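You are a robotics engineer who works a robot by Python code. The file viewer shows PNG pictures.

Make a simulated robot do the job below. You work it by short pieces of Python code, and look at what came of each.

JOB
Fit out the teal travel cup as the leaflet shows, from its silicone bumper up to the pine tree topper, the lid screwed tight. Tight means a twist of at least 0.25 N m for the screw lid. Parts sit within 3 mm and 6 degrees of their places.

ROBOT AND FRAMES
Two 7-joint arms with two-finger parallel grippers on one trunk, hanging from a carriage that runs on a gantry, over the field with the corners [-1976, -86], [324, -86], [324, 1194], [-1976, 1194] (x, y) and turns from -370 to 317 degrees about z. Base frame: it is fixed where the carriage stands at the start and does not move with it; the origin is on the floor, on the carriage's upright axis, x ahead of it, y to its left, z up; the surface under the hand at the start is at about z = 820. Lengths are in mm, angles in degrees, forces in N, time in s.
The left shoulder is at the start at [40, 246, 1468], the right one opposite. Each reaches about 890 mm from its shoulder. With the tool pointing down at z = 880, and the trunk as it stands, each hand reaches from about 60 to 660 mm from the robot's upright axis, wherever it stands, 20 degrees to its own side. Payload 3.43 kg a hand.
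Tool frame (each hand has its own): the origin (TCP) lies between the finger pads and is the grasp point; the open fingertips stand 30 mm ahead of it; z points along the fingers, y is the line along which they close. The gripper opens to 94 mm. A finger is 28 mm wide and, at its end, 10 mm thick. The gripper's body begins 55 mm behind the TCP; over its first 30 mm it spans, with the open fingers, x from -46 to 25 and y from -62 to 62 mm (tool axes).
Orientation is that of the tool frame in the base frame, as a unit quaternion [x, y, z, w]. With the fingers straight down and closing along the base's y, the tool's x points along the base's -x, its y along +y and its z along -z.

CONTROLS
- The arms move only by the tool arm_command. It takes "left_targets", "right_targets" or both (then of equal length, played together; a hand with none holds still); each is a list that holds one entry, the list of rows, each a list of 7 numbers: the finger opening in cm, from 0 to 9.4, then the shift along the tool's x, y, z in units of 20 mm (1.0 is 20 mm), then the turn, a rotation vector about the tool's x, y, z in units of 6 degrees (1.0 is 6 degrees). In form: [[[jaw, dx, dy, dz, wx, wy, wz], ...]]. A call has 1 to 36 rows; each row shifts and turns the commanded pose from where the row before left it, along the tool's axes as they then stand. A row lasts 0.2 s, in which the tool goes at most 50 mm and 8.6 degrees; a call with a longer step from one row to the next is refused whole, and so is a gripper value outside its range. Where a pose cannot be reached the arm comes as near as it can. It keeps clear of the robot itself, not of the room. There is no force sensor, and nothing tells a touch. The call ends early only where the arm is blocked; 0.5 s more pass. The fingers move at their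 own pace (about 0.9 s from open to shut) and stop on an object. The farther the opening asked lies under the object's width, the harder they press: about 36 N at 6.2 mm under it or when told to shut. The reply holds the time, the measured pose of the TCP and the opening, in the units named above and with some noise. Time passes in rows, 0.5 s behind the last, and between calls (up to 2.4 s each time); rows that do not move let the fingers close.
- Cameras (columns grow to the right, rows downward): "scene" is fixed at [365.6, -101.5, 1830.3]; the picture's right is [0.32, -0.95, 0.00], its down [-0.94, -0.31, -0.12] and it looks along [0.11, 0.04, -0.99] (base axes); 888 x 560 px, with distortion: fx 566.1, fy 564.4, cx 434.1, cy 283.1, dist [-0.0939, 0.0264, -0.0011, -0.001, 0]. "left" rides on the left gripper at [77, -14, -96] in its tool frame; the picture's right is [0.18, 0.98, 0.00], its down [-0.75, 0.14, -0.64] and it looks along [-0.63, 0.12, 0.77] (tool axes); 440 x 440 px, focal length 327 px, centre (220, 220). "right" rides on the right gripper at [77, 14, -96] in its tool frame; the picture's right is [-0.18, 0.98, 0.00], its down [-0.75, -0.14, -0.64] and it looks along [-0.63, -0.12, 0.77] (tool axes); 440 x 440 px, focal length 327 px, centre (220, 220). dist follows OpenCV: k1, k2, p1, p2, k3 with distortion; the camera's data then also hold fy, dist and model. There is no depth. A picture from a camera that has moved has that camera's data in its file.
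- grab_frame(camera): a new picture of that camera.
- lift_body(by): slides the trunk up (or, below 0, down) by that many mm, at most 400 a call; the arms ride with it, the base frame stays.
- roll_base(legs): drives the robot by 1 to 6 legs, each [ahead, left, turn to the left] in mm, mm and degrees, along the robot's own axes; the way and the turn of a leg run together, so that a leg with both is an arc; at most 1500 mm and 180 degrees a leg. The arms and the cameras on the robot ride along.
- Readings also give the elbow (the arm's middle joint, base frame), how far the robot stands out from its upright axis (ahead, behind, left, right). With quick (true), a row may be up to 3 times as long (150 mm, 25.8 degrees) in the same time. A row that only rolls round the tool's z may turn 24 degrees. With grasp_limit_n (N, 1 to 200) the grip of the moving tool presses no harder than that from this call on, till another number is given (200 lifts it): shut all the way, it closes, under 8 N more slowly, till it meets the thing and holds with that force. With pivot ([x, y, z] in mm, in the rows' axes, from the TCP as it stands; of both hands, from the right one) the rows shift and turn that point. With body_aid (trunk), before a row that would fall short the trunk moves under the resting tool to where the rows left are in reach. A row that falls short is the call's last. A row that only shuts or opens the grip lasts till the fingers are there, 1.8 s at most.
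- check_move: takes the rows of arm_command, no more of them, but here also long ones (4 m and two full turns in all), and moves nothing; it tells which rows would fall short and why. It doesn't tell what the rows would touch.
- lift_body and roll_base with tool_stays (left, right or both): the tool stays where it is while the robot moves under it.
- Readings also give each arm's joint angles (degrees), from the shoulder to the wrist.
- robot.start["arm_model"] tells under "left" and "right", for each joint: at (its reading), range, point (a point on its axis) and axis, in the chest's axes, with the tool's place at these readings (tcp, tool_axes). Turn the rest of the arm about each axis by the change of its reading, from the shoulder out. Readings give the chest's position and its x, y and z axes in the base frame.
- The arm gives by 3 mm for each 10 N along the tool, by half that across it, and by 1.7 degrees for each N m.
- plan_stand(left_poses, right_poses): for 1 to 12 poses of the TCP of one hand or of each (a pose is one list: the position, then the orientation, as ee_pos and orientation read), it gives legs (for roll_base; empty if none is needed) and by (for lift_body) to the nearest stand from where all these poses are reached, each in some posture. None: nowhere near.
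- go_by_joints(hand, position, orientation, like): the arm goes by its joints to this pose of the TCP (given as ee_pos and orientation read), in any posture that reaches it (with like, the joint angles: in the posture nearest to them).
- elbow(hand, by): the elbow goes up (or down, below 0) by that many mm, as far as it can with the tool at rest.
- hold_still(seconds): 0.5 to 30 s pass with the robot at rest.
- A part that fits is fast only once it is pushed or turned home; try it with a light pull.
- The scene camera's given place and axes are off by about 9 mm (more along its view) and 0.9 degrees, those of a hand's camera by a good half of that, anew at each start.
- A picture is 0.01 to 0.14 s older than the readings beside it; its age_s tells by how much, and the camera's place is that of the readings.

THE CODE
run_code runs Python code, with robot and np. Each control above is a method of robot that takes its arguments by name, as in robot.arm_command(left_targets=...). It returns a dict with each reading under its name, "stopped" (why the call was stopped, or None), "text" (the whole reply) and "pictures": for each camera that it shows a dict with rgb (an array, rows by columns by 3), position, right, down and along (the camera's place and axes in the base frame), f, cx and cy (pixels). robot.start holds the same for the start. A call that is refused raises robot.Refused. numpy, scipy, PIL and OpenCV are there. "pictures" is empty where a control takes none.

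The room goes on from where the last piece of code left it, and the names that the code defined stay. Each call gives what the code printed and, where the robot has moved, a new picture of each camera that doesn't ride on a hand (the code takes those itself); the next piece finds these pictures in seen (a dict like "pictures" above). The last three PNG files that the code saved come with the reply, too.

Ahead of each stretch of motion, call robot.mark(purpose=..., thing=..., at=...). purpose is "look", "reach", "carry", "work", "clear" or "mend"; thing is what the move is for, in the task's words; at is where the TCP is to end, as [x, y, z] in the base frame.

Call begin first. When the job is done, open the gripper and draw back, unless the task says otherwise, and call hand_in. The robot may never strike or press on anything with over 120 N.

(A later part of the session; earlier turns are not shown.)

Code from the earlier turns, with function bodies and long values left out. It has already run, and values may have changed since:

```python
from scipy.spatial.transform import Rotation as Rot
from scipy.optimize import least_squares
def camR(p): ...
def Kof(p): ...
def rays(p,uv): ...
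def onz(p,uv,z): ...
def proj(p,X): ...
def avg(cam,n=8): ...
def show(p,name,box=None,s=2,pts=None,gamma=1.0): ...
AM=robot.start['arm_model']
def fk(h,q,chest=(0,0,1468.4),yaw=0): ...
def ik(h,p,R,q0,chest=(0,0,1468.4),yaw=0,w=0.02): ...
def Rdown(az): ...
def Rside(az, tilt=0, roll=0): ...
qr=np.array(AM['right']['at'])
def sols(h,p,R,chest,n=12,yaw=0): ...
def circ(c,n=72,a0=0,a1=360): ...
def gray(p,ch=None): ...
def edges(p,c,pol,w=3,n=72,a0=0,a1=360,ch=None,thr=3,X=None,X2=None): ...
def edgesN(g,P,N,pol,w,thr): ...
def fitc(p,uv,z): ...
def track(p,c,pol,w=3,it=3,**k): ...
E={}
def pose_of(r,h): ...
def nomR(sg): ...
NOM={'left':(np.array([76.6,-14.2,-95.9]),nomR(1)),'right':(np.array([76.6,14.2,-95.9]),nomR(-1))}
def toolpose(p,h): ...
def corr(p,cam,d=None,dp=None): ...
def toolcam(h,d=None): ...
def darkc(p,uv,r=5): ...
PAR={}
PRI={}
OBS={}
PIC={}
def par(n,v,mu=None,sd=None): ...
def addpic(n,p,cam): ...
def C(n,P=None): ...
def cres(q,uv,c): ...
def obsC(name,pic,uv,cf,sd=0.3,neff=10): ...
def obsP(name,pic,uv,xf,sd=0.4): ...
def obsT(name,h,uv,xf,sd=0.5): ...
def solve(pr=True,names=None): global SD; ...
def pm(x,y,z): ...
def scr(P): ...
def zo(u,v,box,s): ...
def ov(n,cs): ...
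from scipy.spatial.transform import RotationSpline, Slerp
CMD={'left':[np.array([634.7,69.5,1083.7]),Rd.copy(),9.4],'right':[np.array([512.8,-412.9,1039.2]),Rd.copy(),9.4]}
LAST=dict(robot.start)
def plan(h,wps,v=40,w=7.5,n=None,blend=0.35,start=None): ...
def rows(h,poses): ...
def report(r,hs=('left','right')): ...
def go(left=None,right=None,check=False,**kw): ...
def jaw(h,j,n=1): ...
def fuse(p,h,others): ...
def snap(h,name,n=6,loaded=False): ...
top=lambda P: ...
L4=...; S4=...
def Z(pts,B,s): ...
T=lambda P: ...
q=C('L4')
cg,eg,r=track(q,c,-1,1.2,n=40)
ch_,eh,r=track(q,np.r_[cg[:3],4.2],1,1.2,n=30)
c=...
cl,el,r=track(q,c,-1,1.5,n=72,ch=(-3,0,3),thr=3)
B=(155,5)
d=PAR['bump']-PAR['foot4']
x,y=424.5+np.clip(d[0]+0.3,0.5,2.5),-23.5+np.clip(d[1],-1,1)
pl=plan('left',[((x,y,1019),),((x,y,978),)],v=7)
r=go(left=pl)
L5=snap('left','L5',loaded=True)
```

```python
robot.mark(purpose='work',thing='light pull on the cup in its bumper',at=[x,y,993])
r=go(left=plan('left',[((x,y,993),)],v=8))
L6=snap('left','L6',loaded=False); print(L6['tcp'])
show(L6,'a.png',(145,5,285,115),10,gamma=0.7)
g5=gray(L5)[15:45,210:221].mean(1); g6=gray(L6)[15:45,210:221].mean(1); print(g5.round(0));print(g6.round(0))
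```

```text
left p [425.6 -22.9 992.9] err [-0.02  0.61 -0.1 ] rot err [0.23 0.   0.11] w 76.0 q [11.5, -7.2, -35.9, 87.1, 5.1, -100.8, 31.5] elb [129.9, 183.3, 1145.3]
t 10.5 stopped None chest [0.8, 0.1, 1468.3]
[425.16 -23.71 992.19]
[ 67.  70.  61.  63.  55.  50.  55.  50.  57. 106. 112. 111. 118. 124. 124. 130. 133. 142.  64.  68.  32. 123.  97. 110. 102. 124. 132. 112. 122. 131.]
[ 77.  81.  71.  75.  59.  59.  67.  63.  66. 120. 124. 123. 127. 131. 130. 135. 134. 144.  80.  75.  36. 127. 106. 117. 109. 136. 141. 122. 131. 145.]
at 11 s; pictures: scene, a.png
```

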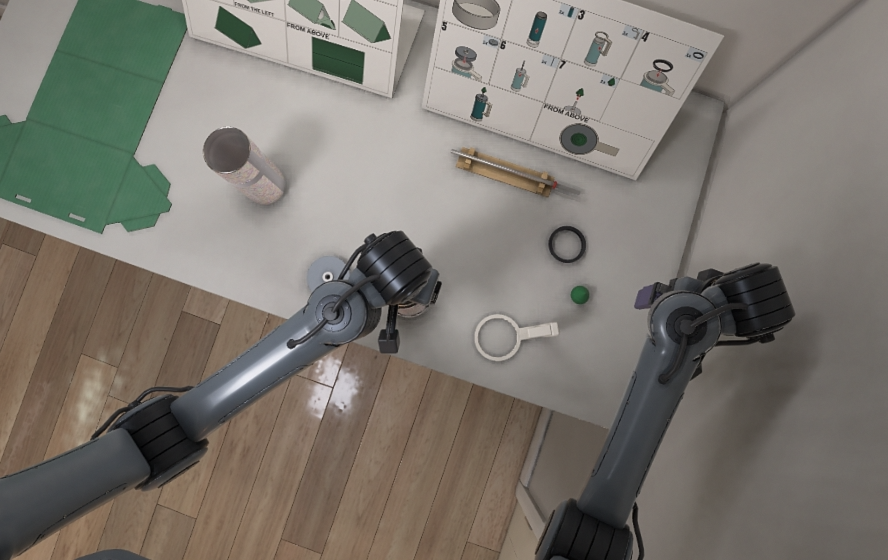

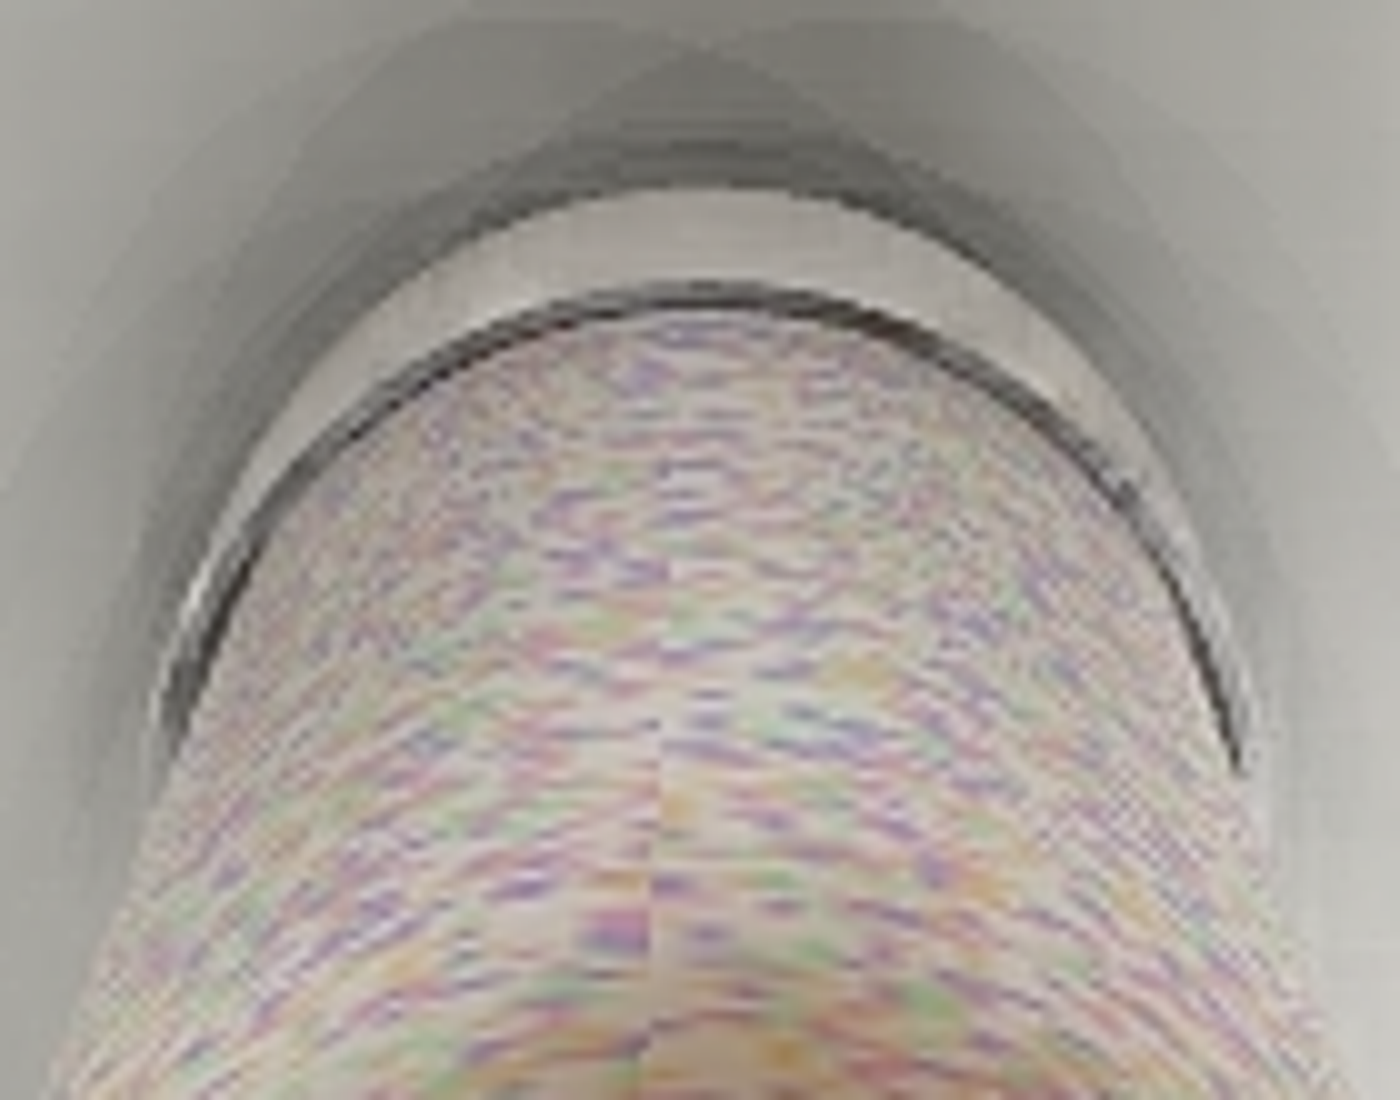

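```python
robot.mark(purpose='carry',thing='travel cup in its bumper',at=[x,y,984.3])
pl=plan('left',[((x,y,984.3),)],v=8); pl+=[(pl[-1][0],pl[-1][1],9.4)]
r=go(left=pl)
L7=snap('left','L7')
lx,ly=PAR['lid0']
pl=plan('left',[((x,y,1066),),((420,40,1066),Rdown(200)),((lx,ly+5,1030),Rdown(260)),((lx,ly,975),Rdown(311)),((lx,ly,905),)],v=35,w=8.2)
rr=go(left=pl,check=True)
show(L7,'a.png',None,2)
```

```text
left p [425.6 -23.6 985.5] err [-0.02 -0.09  1.2 ] rot err [ 0.   -0.23  0.  ] w 94.0 q [11.4, -7.2, -35.9, 86.1, 5.1, -99.6, 31.5] elb [132.0, 183.2, 1144.8]
t 11.8 stopped None chest [0.8, 0.1, 1468.4]
22 every row is in reach
at 12 s; pictures: scene, a.png
```

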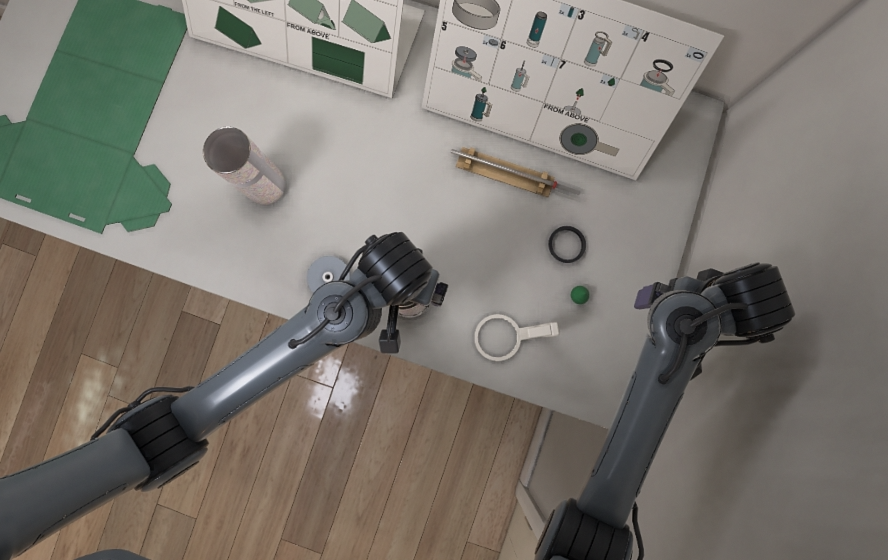

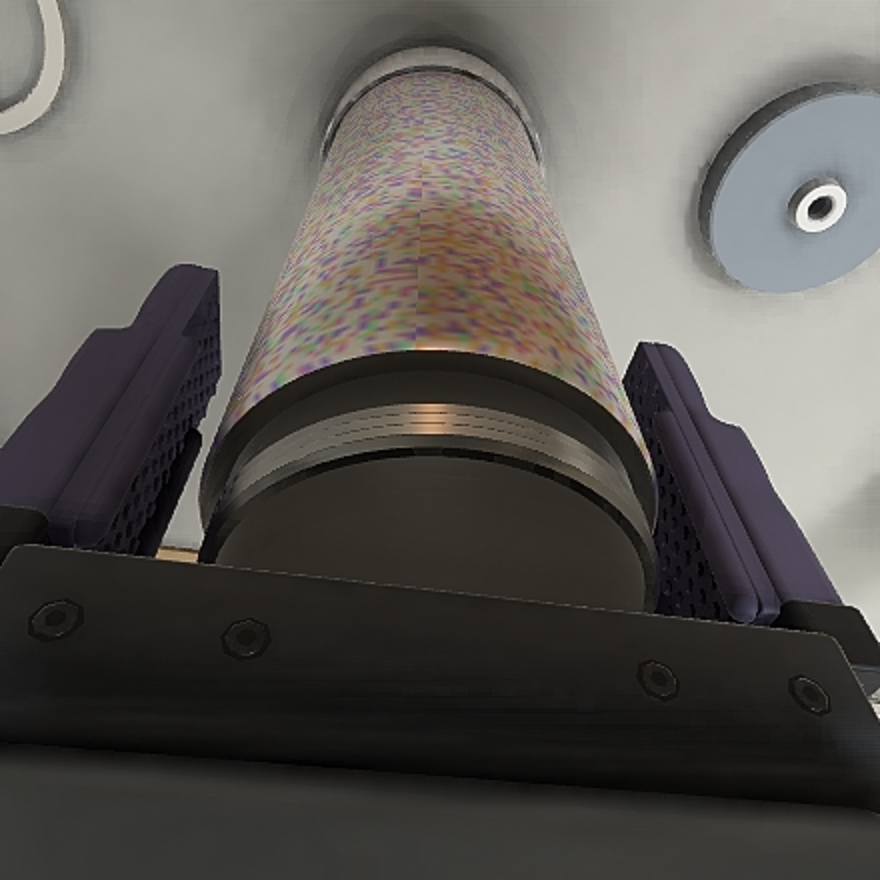

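```python
def boxpts(lo,hi,s=6):
    g=[np.linspace(a,b,max(2,int((b-a)/s)+2)) for a,b in zip(lo,hi)]
    X=np.array(np.meshgrid(*g,indexing='ij')).reshape(3,-1).T
    return X[((np.abs(X-lo)<1e-6)|(np.abs(X-hi)<1e-6)).any(1)]
def handpts(h,w):
    sg=-1 if h=='left' else 1; g=w/2; D={}
    f=np.vstack([boxpts((-14,g,8),(14,g+10,30)),boxpts((-14,g-3,-40),(14,g+17,8)),boxpts((-14,g,-55),(14,g+22,-40))])
    D['fing']=np.vstack([f,f*[1,-1,1]])
    D['body']=boxpts((-46,-62,-135),(25,62,-55),10)
    D['cam']=boxpts((60,sg*14-18,-125),(102,sg*14+18,-82),8)
    D['wrist']=boxpts((-48,-48,-235),(48,48,-135),14)
    return D
def dcyl(X,c):
    x,y,r,z0,z1=c; dr=np.hypot(X[:,0]-x,X[:,1]-y)-r; dz=np.maximum(z0-X[:,2],X[:,2]-z1)
    return np.where((dr>0)&(dz>0),np.hypot(dr,dz),np.maximum(dr,dz))
OBST={'cup':lambda X:np.minimum(dcyl(X,(424,-24,38,820,1012)),dcyl(X,(424,-24,34,820,1028))),'table':lambda X:np.where(X[:,0]>300,X[:,2]-820,np.hypot(300-X[:,0],np.maximum(0,X[:,2]-820))),
      'wall':lambda X:X[:,1]+478,'tumbler':lambda X:dcyl(X,(545,300,42,820,1020)),'tree':lambda X:dcyl(X,(520,-314,17,820,867)),
      'leaflet':lambda X:((760+(X[:,2]-820)*0.6)-X[:,0])*0.86}
def clear(h,pl,w=None,skip=(),extra=None,start=None):
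    best={}; prev=start or CMD[h]
    for i,(p,R,j) in enumerate(pl):
        sl=Slerp([0,1],Rot.from_matrix([prev[1],R]))
        for u in (.33,.67,1):
            pp=prev[0]+(p-prev[0])*u; RR=sl(u).as_matrix(); D=handpts(h,w or j*10)
            if extra is not None: D['load']=extra
            for a,X in D.items():
                W=X@RR.T+pp
                for o,f in OBST.items():
                    if o in skip: continue
                    d=f(W).min()
                    if d<best.get((a,o),(1e9,))[0]: best[(a,o)]=(round(float(d),1),i)
        prev=(p,R)
    print({k:v for k,v in best.items() if v[0]<35})
clear('left',pl)
for p,R,j in pl[:7]: print(p)
```

```text
{('fing', 'cup'): (-0.7, 7), ('body', 'cup'): (15.1, 0)}
[425.62 -23.51 995.77]
[ 425.62  -23.51 1030.16]
[ 425.26  -19.48 1059.14]
[ 423.45    1.01 1066.  ]
[ 421.19   26.42 1065.94]
[ 419.1    45.28 1063.6 ]
[ 417.2    57.22 1058.86]
at 12 s; pictures: none, as the robot has not moved
```

```python
pl=plan('left',[((x,y,1070),),((411,100,1066),Rdown(228)),((lx,ly,1000),Rdown(292)),((lx,ly,960),Rdown(311)),((lx,ly,905),)],v=35,w=8.2)
clear('left',pl); rr=go(left=pl,check=True)
if 'every row' in rr['text']:
    robot.mark(purpose='reach',thing='screw lid',at=[lx,ly,854])
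    r=go(left=pl)
    L8=snap('left','L8'); S8=avg('scene',8); addpic('S8',S8,'scene')
    P=PAR
    show(L8,'a.png',None,3,ov('L8',[[*P['lid0'],T(P)+P['lid'][0],P['lid'][1]],[*P['lid0'],T(P)+P['lid'][2],P['lid'][3]]]))
    show(S8,'b.png',(370,245,450,330),12,gamma=0.8)
```

```text
{('fing', 'cup'): (5.5, 0), ('body', 'cup'): (15.0, 0)}
22 every row is in reach
left p [405.5 119.6 906. ] err [-0.35 -2.26  1.  ] rot err [-0.1  -0.21 -0.03] w 94.0 q [1.8, -1.8, -26.4, 87.0, 45.4, -88.9, 112.0] elb [79.6, 220.9, 1131.6]
t 16.7 stopped None chest [0.7, 0.1, 1468.5]
at 17 s; pictures: scene, a.png, b.png
```

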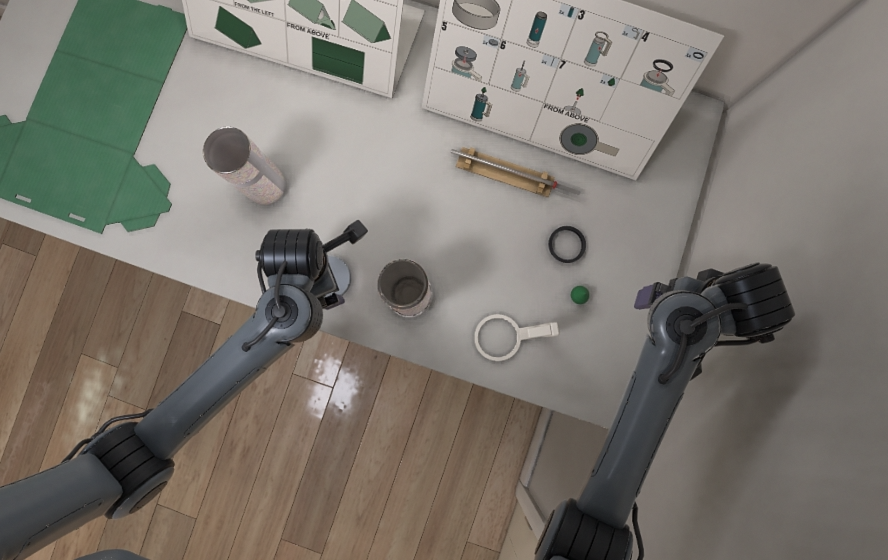

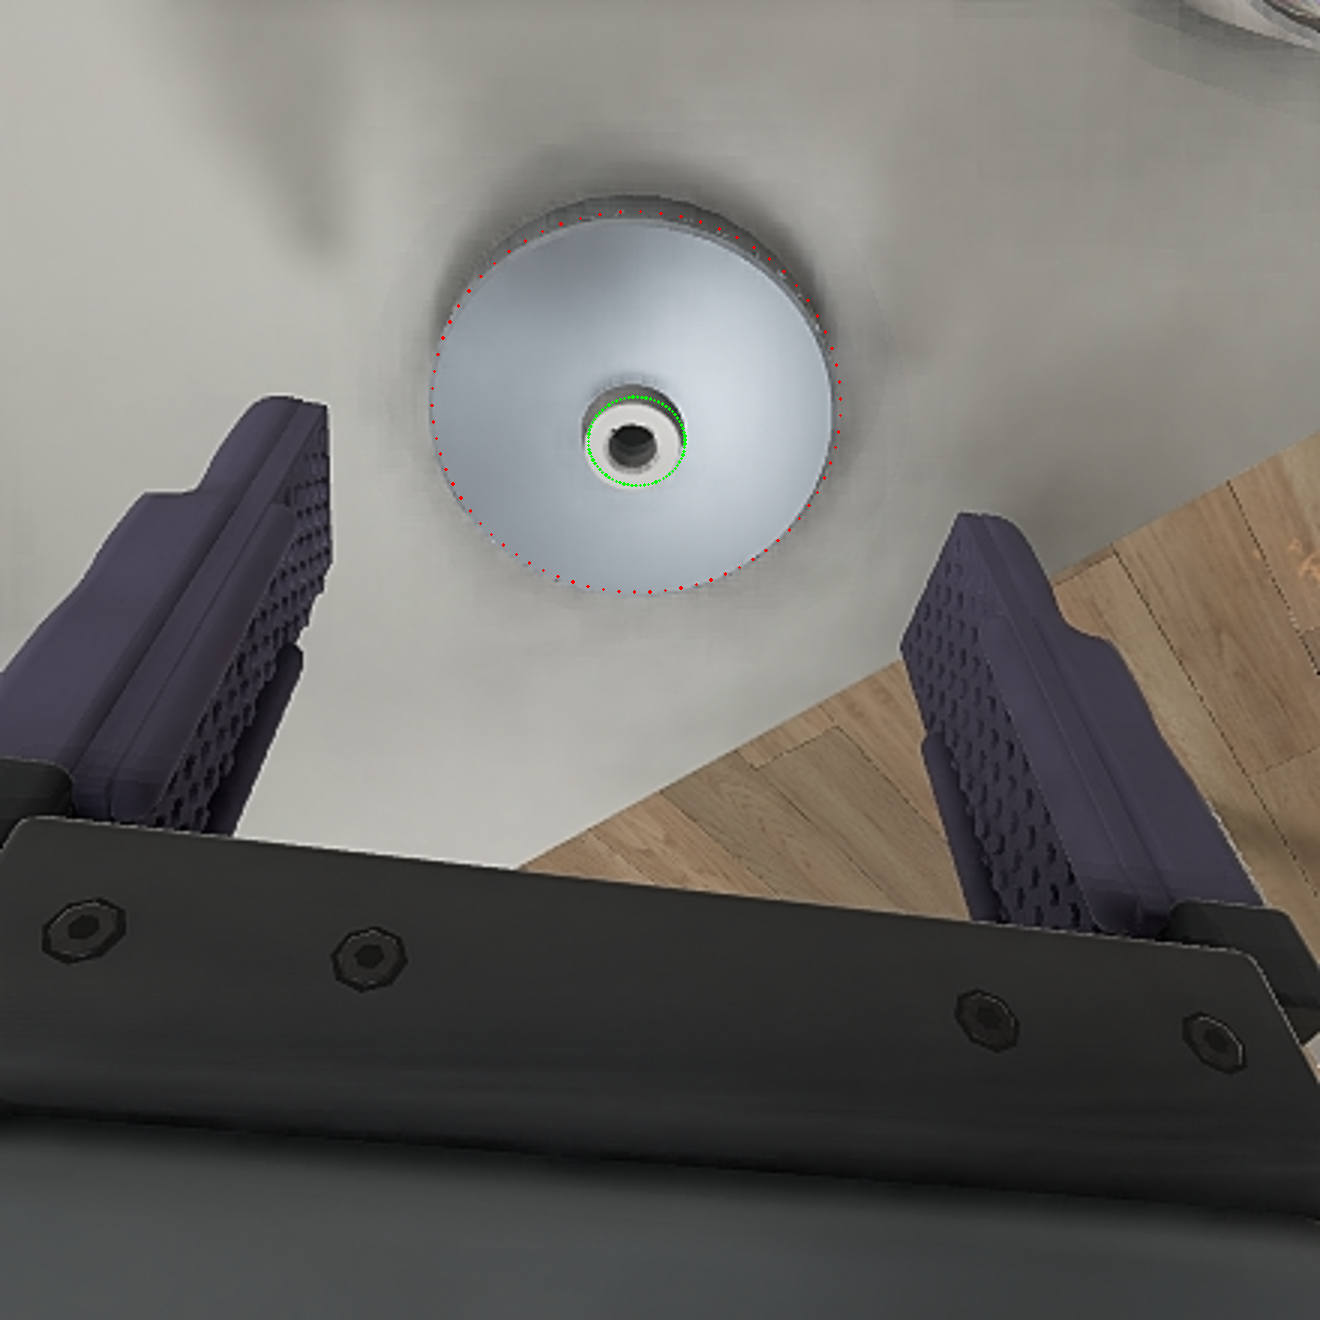

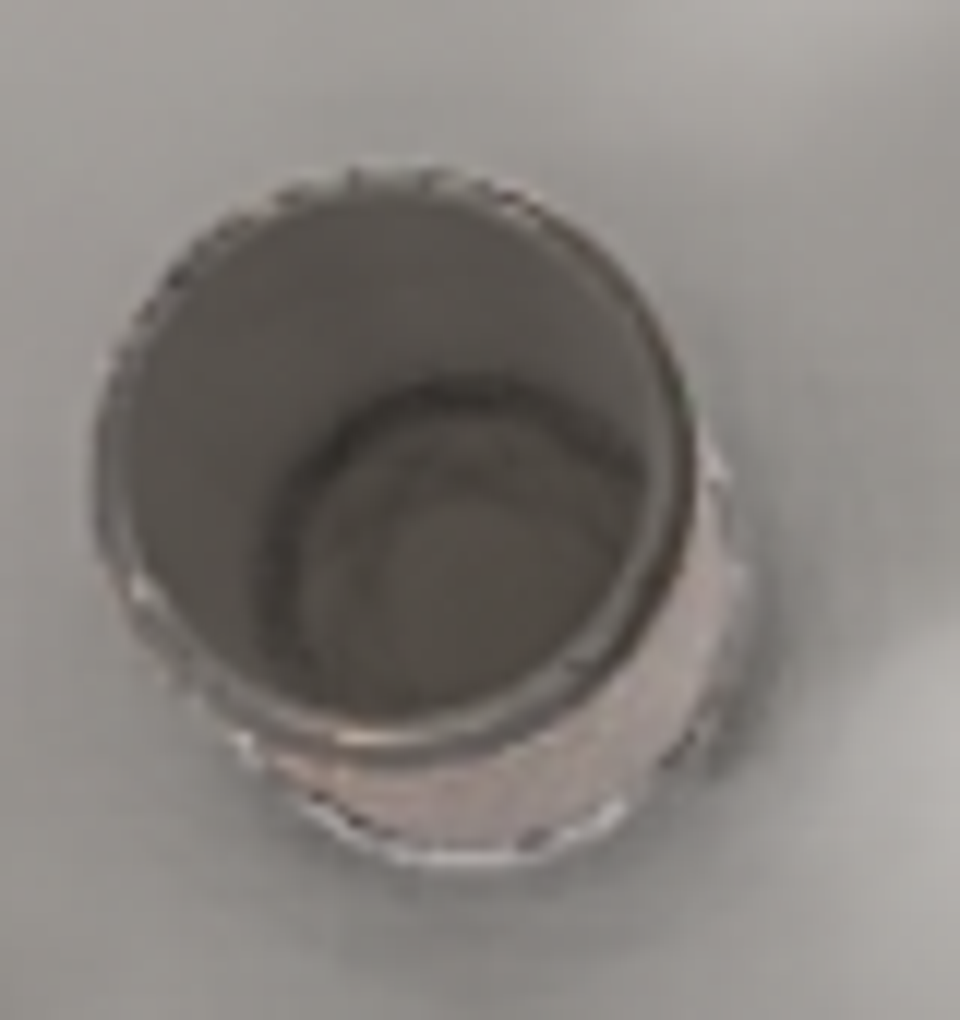

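```python
print(toolpose(avg('left',1),'left')[0], L8['tcp'])
def lidobs(n,p,xy,zf):
    q=C(n); P=PAR; z=zf(P)
    cg,eg,r=track(q,np.r_[P[xy][:2],z+P['lid'][2],P['lid'][3]],-1,3,n=40); print(cg,r)
    ch_,eh,r=track(q,np.r_[cg[:3],4.3],1,1.5,n=30); print(ch_,r)
    cl,el,r=track(q,np.r_[cg[:2],z+P['lid'][0],P['lid'][1]],-1,2.5,n=72,ch=(-3,0,3),thr=3); print(cl,r)
    obsC(n+'g',n,eg,lambda P:[*P[xy][:2],zf(P)+P['lid'][2],P['lid'][3]],0.3)
    obsC(n+'l',n,el,lambda P:[*P[xy][:2],zf(P)+P['lid'][0],P['lid'][1]],0.5)
    return [eg,eh,el]
pts=lidobs('L8',L8,'lid0',T)
lidobs('L7',L7,'lid0',T)
par('cup2',[424.5,-24]); par('floor',[4.],sd=0.6)
top2=lambda P:T(P)+P['floor'][0]+P['neck'][0]
q=C('S8'); c,e,r=track(q,np.r_[424,-24,top2(PAR),31.5],1,2,n=60,thr=2); print(c,r,len(e))
obsC('S8ci','S8',e,lambda P:[*P['cup2'],top2(P),P['neck'][1]],0.4)
q=C('L7'); c,e7,r=track(q,np.r_[424,-24,T(PAR)+4+PAR['sh'][0],37],1,4,n=40,a0=125,a1=235); print(c,r)
obsC('L7sh','L7',e7,lambda P:[*P['cup2'],T(P)+P['floor'][0]+P['sh'][0],P['sh'][1]],0.4)
PRI['tip']=(np.array([13.5,0,30]),np.array([1,1,.8]))
solve(names=['scene','left','right','table','tip','cup2','neck','sh','bump','lid0','lid','ring0','ring','dp_L8','gas0','tree0'])
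show(L8,'a.png',(130,50,300,210),7,pts); show(S8,'b.png',(370,245,450,330),10,[e],gamma=0.8); show(L7,'c.png',(90,150,340,320),5,[e7])
```

```text
[406.72 119.57 905.29] [406.02 120.34 905.43]
[405.61 123.23 840.62   8.76] 0.0638755158326747
[405.73 122.97 840.62   4.42] 0.048765017842255176
[405.64 123.12 834.16  38.36] 0.06843825911020929
[405.46 122.54 840.62   8.96] 0.023514545000969278
[405.26 122.01 840.62   4.4 ] 0.07766697513813448
[405.52 122.27 834.16  38.33] 0.0879753613753742
[ 424.23  -21.71 1026.27   31.39] 0.1807066730602287 45
[ 423.92  -22.84 1012.15   36.88] 0.025210613154243333
scene [-6.19 -1.34 -2.65 -1.14 -0.28 -0.37] +- [1.75 2.15 1.53 0.13 0.11 0.08]
left [ 1.8  -1.79 -8.12 -0.01  0.45  0.08] +- [0.23 0.61 0.83 0.14 0.08 0.06]
right [ 2.68  1.12  5.2  -0.43 -0.01 -0.42] +- [0.29 0.6  0.8  0.16 0.12 0.07]
table [819.29] +- [1.09]
tip [13.66  0.99 30.06] +- [0.13 0.22 0.74]
cup2 [423.91 -22.7 ] +- [0.45 0.33]
neck [203.53  31.62  33.53] +- [0.81 0.11 0.13]
sh [189.23  37.07  37.3 ] +- [0.91 0.15 0.32]
bump [423.18 -23.65] +- [0.43 0.33]
lid0 [405.37 122.89] +- [0.31 0.4 ]
lid [14.54 38.62 21.1   8.93  4.38] +- [0.7  0.13 0.68 0.04 0.09]
ring0 [ 401.19 -196.74] +- [0.5  0.52]
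ring [ 4.81 35.08 41.4 ] +- [1.35 0.15 0.16]
dp_L8 [-0.05 -0.34  0.13 -0.01  0.01  0.01] +- [0.34 0.35 0.32 0.05 0.05 0.05]
gas0 [ 601.5  -263.91] +- [0.66 0.52]
tree0 [ 519.94 -312.23] +- [0.6  0.48]
{'L0ci': 4.2, 'L0co': 3.2, 'S0ci': 9.8, 'R0gi': 10.3, 'R0gb': 4.1, 'S0gi1': 5.8, 'L2co': 4.6, 'L2sh': 14.5, 'S1ci': 4.2, 'S1bot': 6.1, 'S1A': 11.1, 'L1B': 4.0, 'S0bo': 4.1, 'S0bi': 6.0, 'L4g': 7.2, 'L4h': 10.1, 'L4l': 5.3, 'L4lb': 4.8, 'S0ri': 4.4, 'S0ro': 6.7, 'L4ro': 5.3, 'L4ri': 4.9, 'L4bb': 10.5, 'L4bo': 12.6, 'L4f': 5.8, 'L8g': 9.6, 'L7l': 4.5, 'S8ci': 9.3}
at 17 s; pictures: a.png, b.png, c.png
```

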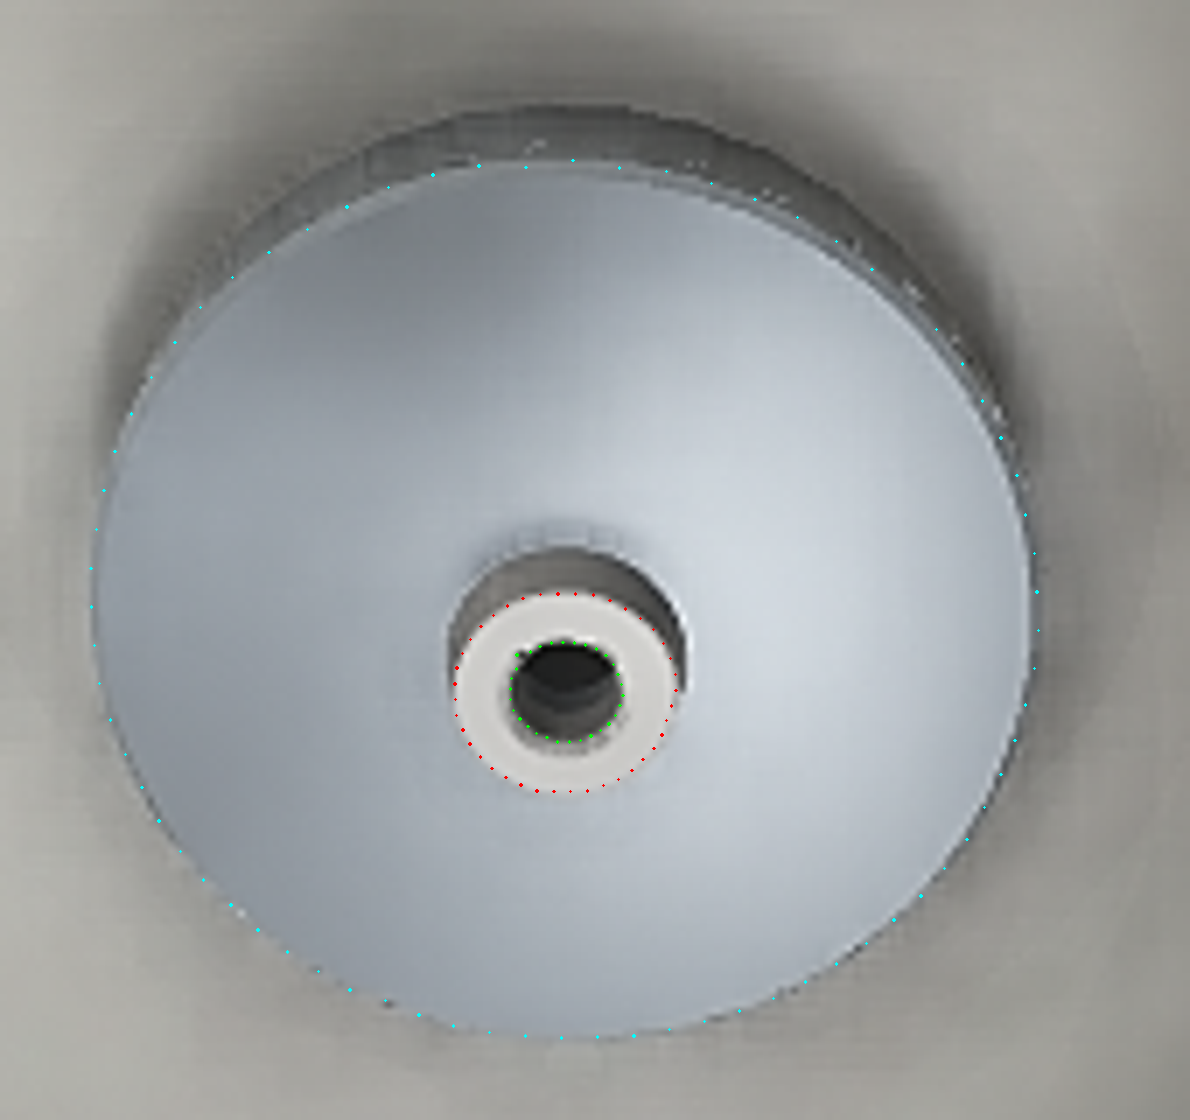

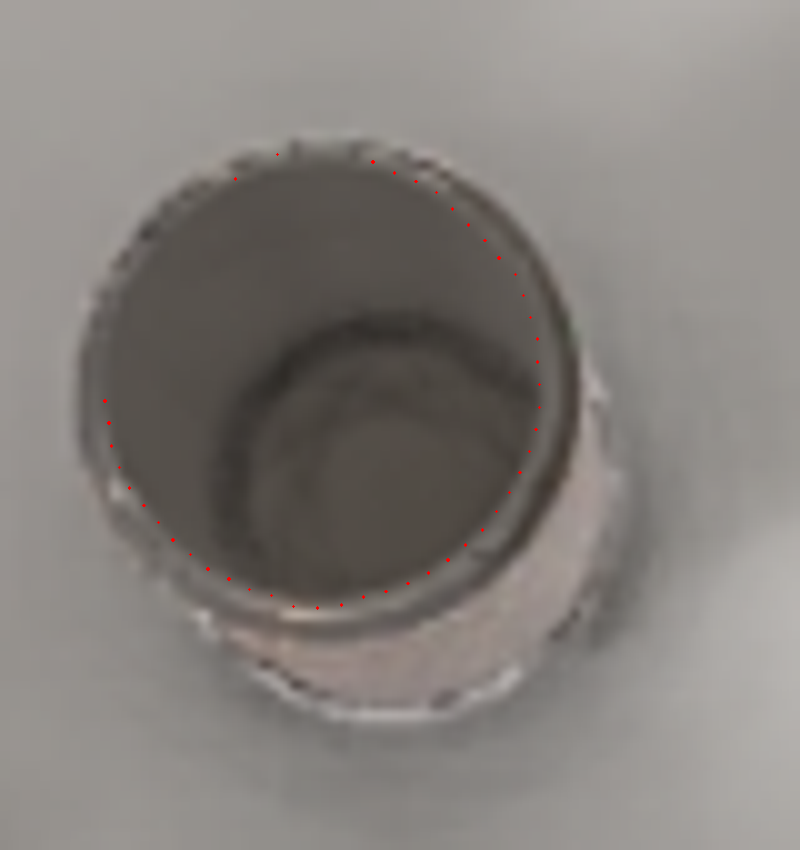

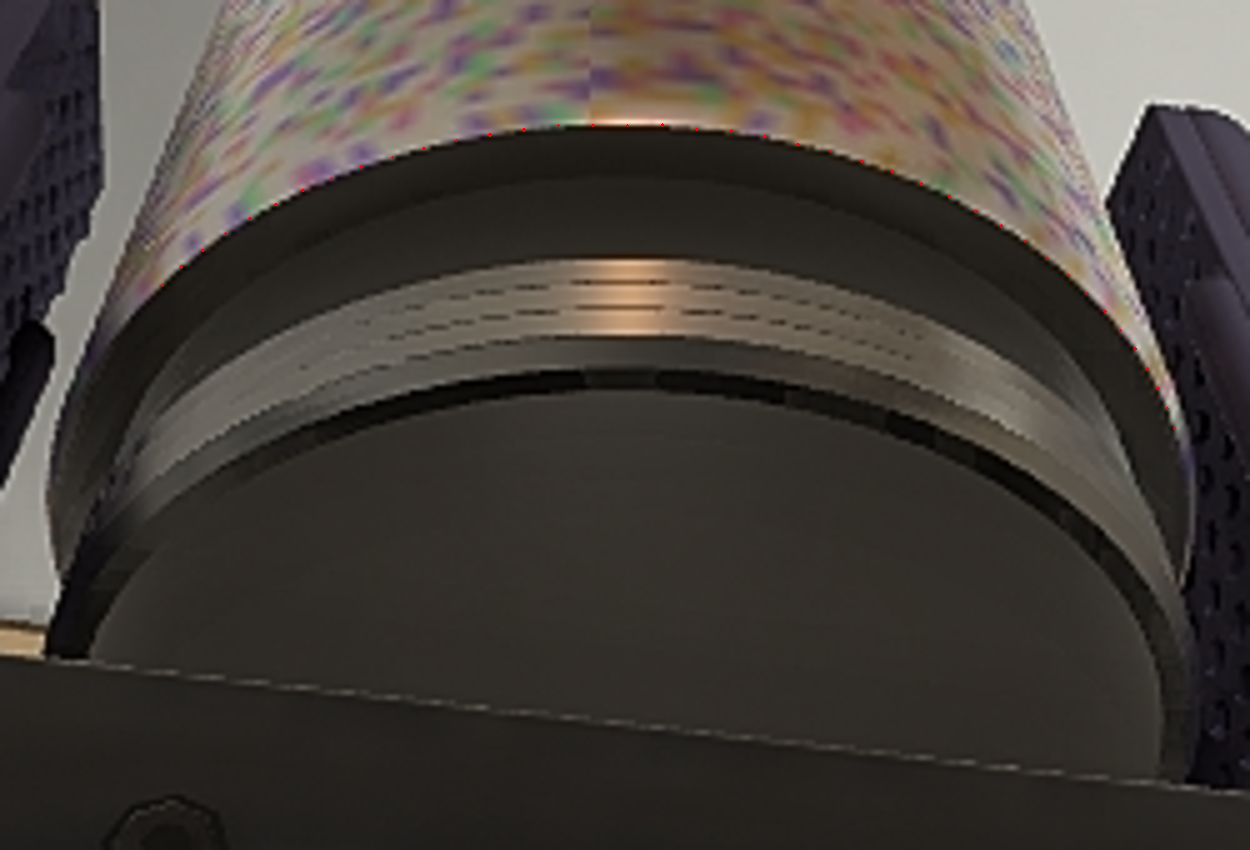

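```python
p=dict(PIC['L8'][0]); p['position']=p['position']+np.array([406.1,119.8,905.6])-p['tcp']; p['tcp']=np.array([406.1,119.8,905.6]); PIC['L8']=(p,'left')
solve(names=['left','table','lid0','cup2'])
def snap(h,name,n=6,loaded=True):
    p=avg(h,n); p=fuse(p,h,[LAST[h+'_ee_pos']]+([] if loaded else [CMD[h][0]])); addpic(name,p,h); print(name,'tcp',p['tcp'],'minus cmd',p['tcp']-CMD[h][0]); return p
lx,ly=PAR['lid0']+[-0.2,1.5]
robot.mark(purpose='reach',thing='screw lid',at=[lx,ly,853])
pl=plan('left',[((lx,ly,880),),((lx,ly,852.8),)],v=20); pl+=[(pl[-1][0],pl[-1][1],0.0)]
r=go(left=pl,grasp_limit_n=15)
L9=snap('left','L9')
show(L9,'a.png',None,2.5)
```

```text
left [ 1.8  -1.82 -7.89 -0.02  0.44  0.08] +- [0.23 0.61 0.83 0.14 0.08 0.06]
table [819.3] +- [1.08]
lid0 [405.46 122.61] +- [0.31 0.38]
cup2 [424.04 -22.73] +- [0.44 0.32]
{'L0ci': 4.1, 'L0co': 3.2, 'S0ci': 9.8, 'R0gi': 10.3, 'R0gb': 4.1, 'S0gi1': 5.8, 'L2co': 4.6, 'L2sh': 14.5, 'S1ci': 4.2, 'S1bot': 5.3, 'S1A': 10.5, 'L1B': 3.9, 'S0bo': 4.2, 'S0bi': 6.1, 'L4g': 7.1, 'L4h': 10.1, 'L4l': 5.3, 'L4lb': 4.4, 'S0ri': 4.4, 'S0ro': 6.7, 'L4ro': 5.3, 'L4ri': 4.9, 'L4bb': 10.5, 'L4bo': 13.0, 'L4f': 5.3, 'L8g': 9.4, 'L7l': 4.7, 'S8ci': 9.4}
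left p [404.9 123.8 852.9] err [-0.36 -0.31  0.1 ] rot err [-0.15 -0.06 -0.18] w 76.9 q [0.8, -8.4, -17.0, 77.5, 39.7, -77.8, 109.1] elb [75.0, 187.2, 1135.1]
t 19.6 stopped None chest [0.8, 0.1, 1468.5]
L9 tcp [405.18 123.4  851.99] minus cmd [-0.07 -0.71 -0.81]
at 20 s; pictures: scene, a.png
```

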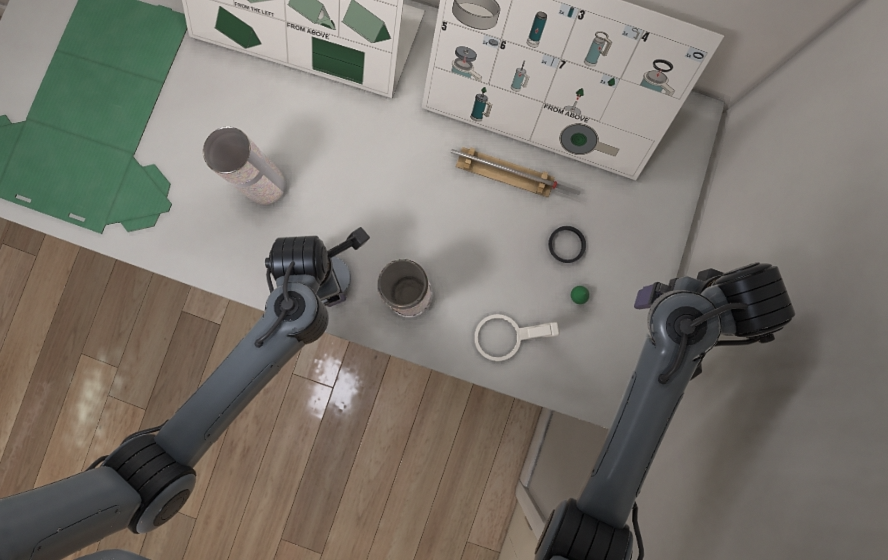

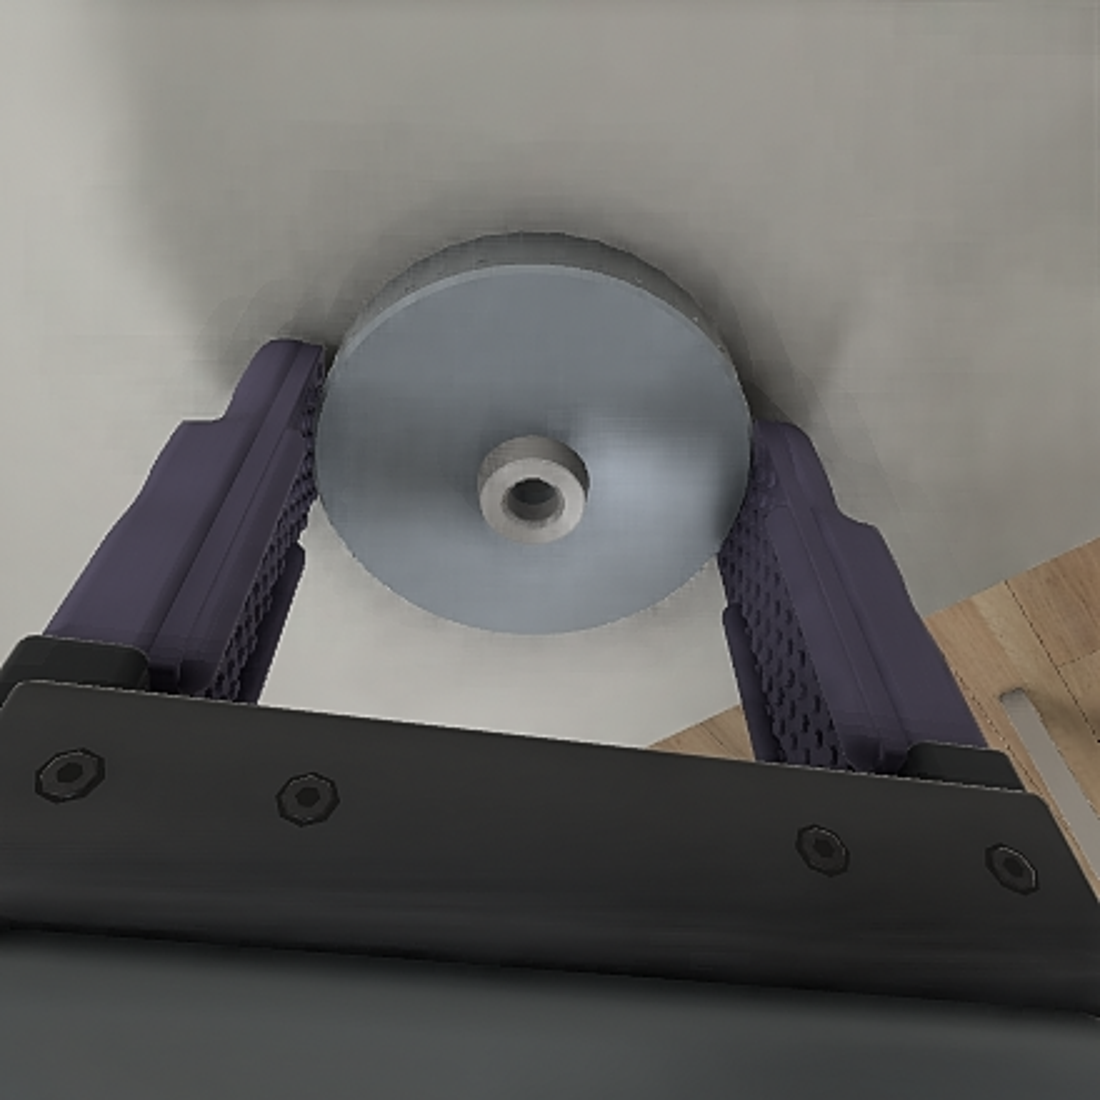

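```python
par('lid1',PAR['lid0']); lidobs('L9',L9,'lid1',T)
solve(names=['left','table','lid','lid1','cup2','dp_L9'])
def intool(n,X):
    p=PIC[n][0]; dp=PAR['dp_'+n]; R=Rot.from_rotvec(np.radians(dp[3:])).as_matrix()@p['Rt']
    h=PIC[n][1]; t=np.array(p['position'])+dp[:3]-R@NOM[h][0]
    return (np.array(X)-t)@R
LIDT=intool('L9',[*PAR['lid1'],T(PAR)]); print('lid bottom centre in tool',LIDT)
B=(460,290); q=C('S0'); rc=PAR['ring0']
nk=onz(q,Z([(598,382),(612,502)],B,10),824); print(nk, np.degrees(np.arctan2(*(nk.mean(0)[:2]-rc)[::-1])),np.linalg.norm(nk[0]-nk[1]))
for H in [900,920,940]:
    X=onz(q,Z([(968,324),(985,448),(683,397),(690,478),(912,395)],B,10),H); m=X[:2].mean(0)[:2]-rc
    print(H,np.degrees(np.arctan2(m[1],m[0])),np.linalg.norm(m),np.linalg.norm(X[0]-X[1]),np.linalg.norm(X[2:4].mean(0)[:2]-rc),np.linalg.norm(X[4,:2]-rc))
def selfm(h,p,R,q0,chest=(0.8,0,1468.4),j=1,vals=None):
    rg=np.array(AM[h]['range'],float); rg[6]=[-400,400]; q=np.array(q0,float); out=[]
    for v in vals:
        def f(x):
            P,Rq=fk(h,x,chest); return np.r_[P[-1]-p,200*Rot.from_matrix(Rq@R.T).as_rotvec(),3*(x[j]-v)]
        s=least_squares(f,np.clip(q,rg[:,0]+.1,rg[:,1]-.1),bounds=(rg[:,0],rg[:,1])); q=s.x; P=fk(h,q,chest)[0]
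        print(q.round(0),'elb',P[3].round(0),'j5',P[4].round(0),round(np.linalg.norm(s.fun),1))
selfm('right',np.array([439,-269.5,885]),Rside(27,0),[-7,26,-24,64,0,38,-160],j=2,vals=range(-60,61,15))
print(); selfm('right',np.array([385,-298,950]),Rside(27,5),[-7,26,-24,64,0,38,-160],j=2,vals=range(-60,61,15))
print(); selfm('right',np.array([372,40,960]),Rside(40,0,180),[3,25,-53,77,-4,38,15],j=2,vals=range(-90,11,15))
```

```text
[406.17 122.75 840.48   8.89] 0.05030505828422793
[406.53 122.46 840.48   4.49] 0.07525213655921803
[406.14 122.74 833.93  38.53] 0.07180331916566729
left [ 1.79 -1.74 -7.87  0.01  0.44  0.08] +- [0.23 0.6  0.82 0.13 0.08 0.06]
table [819.16] +- [1.07]
lid [14.56 38.6  21.14  8.92  4.37] +- [0.67 0.12 0.66 0.04 0.09]
lid1 [406.01 122.89] +- [0.5  0.47]
cup2 [424.05 -22.74] +- [0.44 0.32]
dp_L9 [ 0.    0.    0.08 -0.    0.   -0.  ] +- [0.35 0.35 0.29 0.05 0.05 0.05]
{'L0ci': 4.2, 'L0co': 3.2, 'S0ci': 10.0, 'R0gi': 10.2, 'R0gb': 4.1, 'S0gi1': 5.7, 'L2co': 4.7, 'L2sh': 14.5, 'S1ci': 4.3, 'S1bot': 5.6, 'S1A': 10.7, 'L1B': 3.9, 'S0bo': 4.1, 'S0bi': 6.0, 'L4g': 7.4, 'L4h': 10.1, 'L4l': 5.5, 'L4lb': 4.6, 'S0ri': 4.4, 'S0ro': 6.7, 'L4ro': 5.2, 'L4ri': 4.8, 'L4bb': 10.6, 'L4bo': 12.8, 'L4f': 5.0, 'L8g': 8.8, 'L7l': 4.8, 'S8ci': 9.4, 'L9g': 4.3, 'L9l': 3.4}
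lid bottom centre in tool [ 0.79 -0.28 32.91]
[[ 429.79 -229.16  824.  ]
 [ 410.28 -238.19  824.  ]] -62.98745527557919 21.506801441594355
900 -62.25168297808049 92.52086647422077 20.660789164867253 43.547390586855535 81.66587056629665
920 -62.03717312658015 88.24118003068718 20.217840541690393 40.31282396121334 77.61997525535921
940 -61.800798995413935 83.96285652493435 19.774891918513607 37.080731967753316 73.57570352372832
[   4.   31.  -60.   52.   47.   40. -124.] elb [  77. -397. 1166.] j5 [ 197. -346.  913.] 0.0
[  -2.   30.  -45.   57.   30.   44. -137.] elb [  54. -395. 1163.] j5 [ 203. -348.  925.] 0.0
[  -6.   27.  -30.   60.   11.   46. -153.] elb [  34. -384. 1157.] j5 [ 210. -357.  935.] 0.0
[  -8.   22.  -15.   60.  -11.   46. -170.] elb [  24. -364. 1150.] j5 [ 217. -371.  941.] 0.0
[  -8.   16.   -0.   56.  -34.   43. -188.] elb [  29. -338. 1141.] j5 [ 222. -388.  938.] 0.0
[  -4.   10.   15.   49.  -54.   36. -205.] elb [  49. -315. 1135.] j5 [ 223. -402.  927.] 0.0
[   1.    7.   30.   40.  -69.   26. -219.] elb [  75. -301. 1134.] j5 [ 217. -407.  911.] 0.0
[   6.    5.   45.   31.  -78.   13. -230.] elb [  98. -297. 1137.] j5 [ 208. -402.  896.] 0.0
[  10.    5.   60.   22.  -83.   -1. -239.] elb [ 115. -301. 1141.] j5 [ 200. -390.  884.] 0.0

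[  -6.   51.  -60.   84.   45.   26. -130.] elb [  31. -493. 1235.] j5 [ 144. -392.  994.] 0.0
[ -15.   48.  -45.   85.   34.   29. -137.] elb [   1. -483. 1227.] j5 [ 146. -390. 1000.] 0.0
[ -21.   42.  -30.   87.   19.   32. -146.] elb [ -29. -463. 1216.] j5 [ 150. -392. 1006.] 0.0
[ -26.   35.  -15.   87.    2.   33. -156.] elb [ -56. -432. 1200.] j5 [ 154. -397. 1011.] 0.0
[ -27.   24.   -0.   87.  -19.   32. -169.] elb [ -73. -386. 1180.] j5 [ 157. -405. 1013.] 0.0
[ -25.   13.   15.   84.  -41.   27. -183.] elb [ -69. -332. 1158.] j5 [ 158. -415. 1008.] 0.0
[ -19.    3.   30.   81.  -59.   19. -194.] elb [ -46. -281. 1141.] j5 [ 155. -422.  997.] 0.0
[ -12.   -5.   45.   77.  -74.    8. -203.] elb [ -11. -241. 1132.] j5 [ 150. -422.  983.] 0.0
[  -5.  -10.   59.   74.  -84.   -4. -208.] elb [  26. -212. 1130.] j5 [ 145. -415.  970.] 2.9

[ 14.  22. -90.  78.  49.  12.  34.] elb [ 118. -342. 1151.] j5 [ 162. -124.  973.] 0.0
[  5.  21. -75.  80.  37.  18.  25.] elb [  78. -340. 1143.] j5 [ 163. -122.  981.] 0.0
[ -3.  18. -60.  82.  23.  22.  15.] elb [  37. -327. 1138.] j5 [ 166. -123.  988.] 0.0
[-11.  13. -45.  83.   7.  24.   4.] elb [  -1. -302. 1135.] j5 [ 170. -126.  991.] 0.0
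[-17.   5. -30.  83. -11.  24.  -8.] elb [ -32. -263. 1136.] j5 [ 174. -132.  991.] 0.0
[-20.  -4. -15.  81. -29.  20. -21.] elb [ -49. -213. 1142.] j5 [ 177. -137.  985.] 0.0
[-21. -15.  -0.  79. -45.  14. -33.] elb [ -48. -160. 1151.] j5 [ 175. -139.  976.] 0.0
at 20 s; pictures: none, as the robot has not moved
```

```python
q=C('S8')
for z in [980,1000,1020,1040]: print(fitc(q,Z([(160,430),(240,220),(450,135),(660,230),(722,420),(640,630),(440,700),(220,610)],(190,115),12),z))
print(onz(q,[(266,185)],820), onz(q,[(724,108),(700,195),(682,268)],819), onz(C('R0'),[(128,0),(165,135),(217,290)],819))
ch=(40.8,80,1468.4)
selfm('right',np.array([440,-270,885]),Rside(27.7,0),[-7,26,-24,64,0,38,-160],ch,j=2,vals=range(-75,1,15))
print(); selfm('right',np.array([390,-296,900]),Rside(27.7,0),[-7,26,-24,64,0,38,-160],ch,j=2,vals=range(-75,1,15))
print(); selfm('right',np.array([371,41,955]),Rside(40,0,180),[3,25,-53,77,-4,38,15],ch,j=2,vals=range(-75,1,15))
print(); selfm('right',np.array([424,-23,945]),Rside(88,0,180),[29,14,-55,33,-49,51,-9],ch,j=2,vals=range(-90,-29,15))
print(); selfm('right',np.array([601,-264,852]),Rdown(180),qr,ch,j=2,vals=[-15,0,15])
print(); selfm('right',np.array([424,-23,1070]),Rdown(180),qr,ch,j=2,vals=[-60,-45,-30,-15])
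print(); selfm('left',np.array([424,-23,1066]),Rdown(311),[12,-7,-36,92,45,-106,112],ch,j=2,vals=[-75,-60,-45,-30,-15])
```

```text
(array([538.16, 314.22, 980.  ,  38.49]), np.float64(0.3988396799464269))
(array([ 534.1 ,  304.63, 1000.  ,   37.58]), np.float64(0.3915489986051064))
(array([ 530.04,  295.03, 1020.  ,   36.68]), np.float64(0.3842805076309084))
(array([ 525.98,  285.43, 1040.  ,   35.78]), np.float64(0.37703237872496587))
[[529.85 293.67 820.  ]] [[ 955.74 -476.64  819.  ]
 [ 773.87 -476.34  819.  ]
 [ 630.03 -481.36  819.  ]] [[ 462.9  -477.37  819.  ]
 [ 579.95 -481.56  819.  ]
 [ 840.59 -476.42  819.  ]]
[  8.  30. -75.  30.  73.  40. -94.] elb [ 129. -308. 1163.] j5 [ 196. -341.  888.] 0.0
[   2.   34.  -60.   44.   57.   47. -110.] elb [ 105. -334. 1173.] j5 [ 200. -335.  905.] 0.0
[  -4.   35.  -45.   52.   38.   52. -126.] elb [  81. -341. 1177.] j5 [ 206. -337.  921.] 0.0
[  -9.   33.  -30.   57.   17.   54. -143.] elb [  61. -338. 1176.] j5 [ 214. -346.  936.] 0.0
[ -12.   29.  -15.   57.   -8.   55. -162.] elb [  50. -325. 1169.] j5 [ 223. -362.  946.] 0.0
[ -10.   24.   -0.   53.  -36.   52. -185.] elb [  59. -304. 1158.] j5 [ 232. -385.  946.] 0.0

[  1.  39. -75.  43.  75.  38. -97.] elb [  95. -354. 1185.] j5 [ 145. -370.  906.] 0.0
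[  -5.   40.  -60.   51.   62.   46. -108.] elb [  72. -364. 1192.] j5 [ 149. -362.  917.] 0.0
[ -12.   40.  -45.   58.   46.   52. -121.] elb [  48. -367. 1196.] j5 [ 155. -360.  932.] 0.0
[ -17.   38.  -30.   63.   25.   55. -137.] elb [  25. -362. 1196.] j5 [ 162. -366.  947.] 0.0
[ -21.   34.  -15.   65.    1.   57. -155.] elb [   8. -348. 1190.] j5 [ 171. -380.  959.] 0.0
[ -20.   28.   -0.   62.  -28.   55. -176.] elb [   7. -326. 1177.] j5 [ 180. -401.  964.] 0.0

[ -0.  32. -75.  87.  40.  22.  28.] elb [  89. -321. 1166.] j5 [ 161. -117.  981.] 0.0
[ -9.  30. -60.  89.  27.  26.  20.] elb [  49. -310. 1162.] j5 [ 164. -117.  988.] 0.0
[-17.  25. -45.  90.  11.  28.  10.] elb [  10. -288. 1159.] j5 [ 169. -120.  992.] 0.0
[-23.  17. -30.  90.  -7.  29.  -1.] elb [ -23. -251. 1156.] j5 [ 174. -126.  993.] 0.0
[-27.   7. -15.  89. -26.  26. -13.] elb [ -45. -200. 1154.] j5 [ 177. -132.  989.] 0.0
[-28.  -4.  -0.  86. -45.  21. -25.] elb [ -48. -141. 1155.] j5 [ 177. -137.  980.] 0.0

[ 32.  38. -90.  65.   4.  62.  35.] elb [ 234. -349. 1226.] j5 [ 376. -248. 1001.] 0.0
[ 27.  37. -75.  63. -22.  61.  17.] elb [ 221. -344. 1214.] j5 [ 396. -250. 1010.] 0.0
[ 24.  32. -60.  57. -48.  58.  -3.] elb [ 217. -322. 1198.] j5 [ 420. -255. 1011.] 0.0
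[ 23.  24. -45.  45. -73.  49. -24.] elb [ 225. -286. 1185.] j5 [ 440. -265.  999.] 0.0
[ 21.  20. -30.  40. -84.  37. -32.] elb [ 221. -268. 1175.] j5 [ 436. -275.  989.] 4.2

[ 39.  16. -15.  26. -41. -55.  37.] elb [ 312. -252. 1234.] j5 [ 550. -303. 1086.] 0.0
[ 32.  12.   0.  35. -25. -66.  17.] elb [ 285. -235. 1205.] j5 [ 533. -285. 1073.] 0.0
[ 33.   1.  15.  37.  19. -68. -31.] elb [ 289. -183. 1199.] j5 [ 539. -227. 1071.] 0.0

[  18.   22.  -58.  115.   60. -115.   -0.] elb [ 197. -266. 1165.] j5 [ 334.  -20. 1210.] 24.1
[  10.   15.  -44.  115.   41. -115.    6.] elb [ 161. -235. 1145.] j5 [ 345.  -30. 1218.] 12.3
[   3.    6.  -30.  116.   15. -115.   16.] elb [ 125. -186. 1132.] j5 [ 353.  -43. 1224.] 4.3
[  -2.   -7.  -15.  116.  -16. -115.   30.] elb [  97. -119. 1132.] j5 [ 360.  -60. 1223.] 4.5

[  30.   -7.  -72.   85.   67. -115.  137.] elb [ 256.  254. 1186.] j5 [ 341.  -17. 1212.] 17.5
[  23.   -9.  -60.   88.   43. -113.  150.] elb [ 226.  247. 1171.] j5 [ 356.   -0. 1225.] 0.0
[  14.  -13.  -45.   91.    3. -111.  175.] elb [ 182.  228. 1159.] j5 [ 371.   27. 1229.] 0.0
[  10.  -21.  -30.   89.  -36. -113.  199.] elb [ 159.  189. 1167.] j5 [ 397.   44. 1226.] 0.0
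[   8.  -23.  -24.   90.  -49. -111.  205.] elb [ 151.  182. 1168.] j5 [ 406.   65. 1216.] 31.0
at 20 s; pictures: none, as the robot has not moved
```

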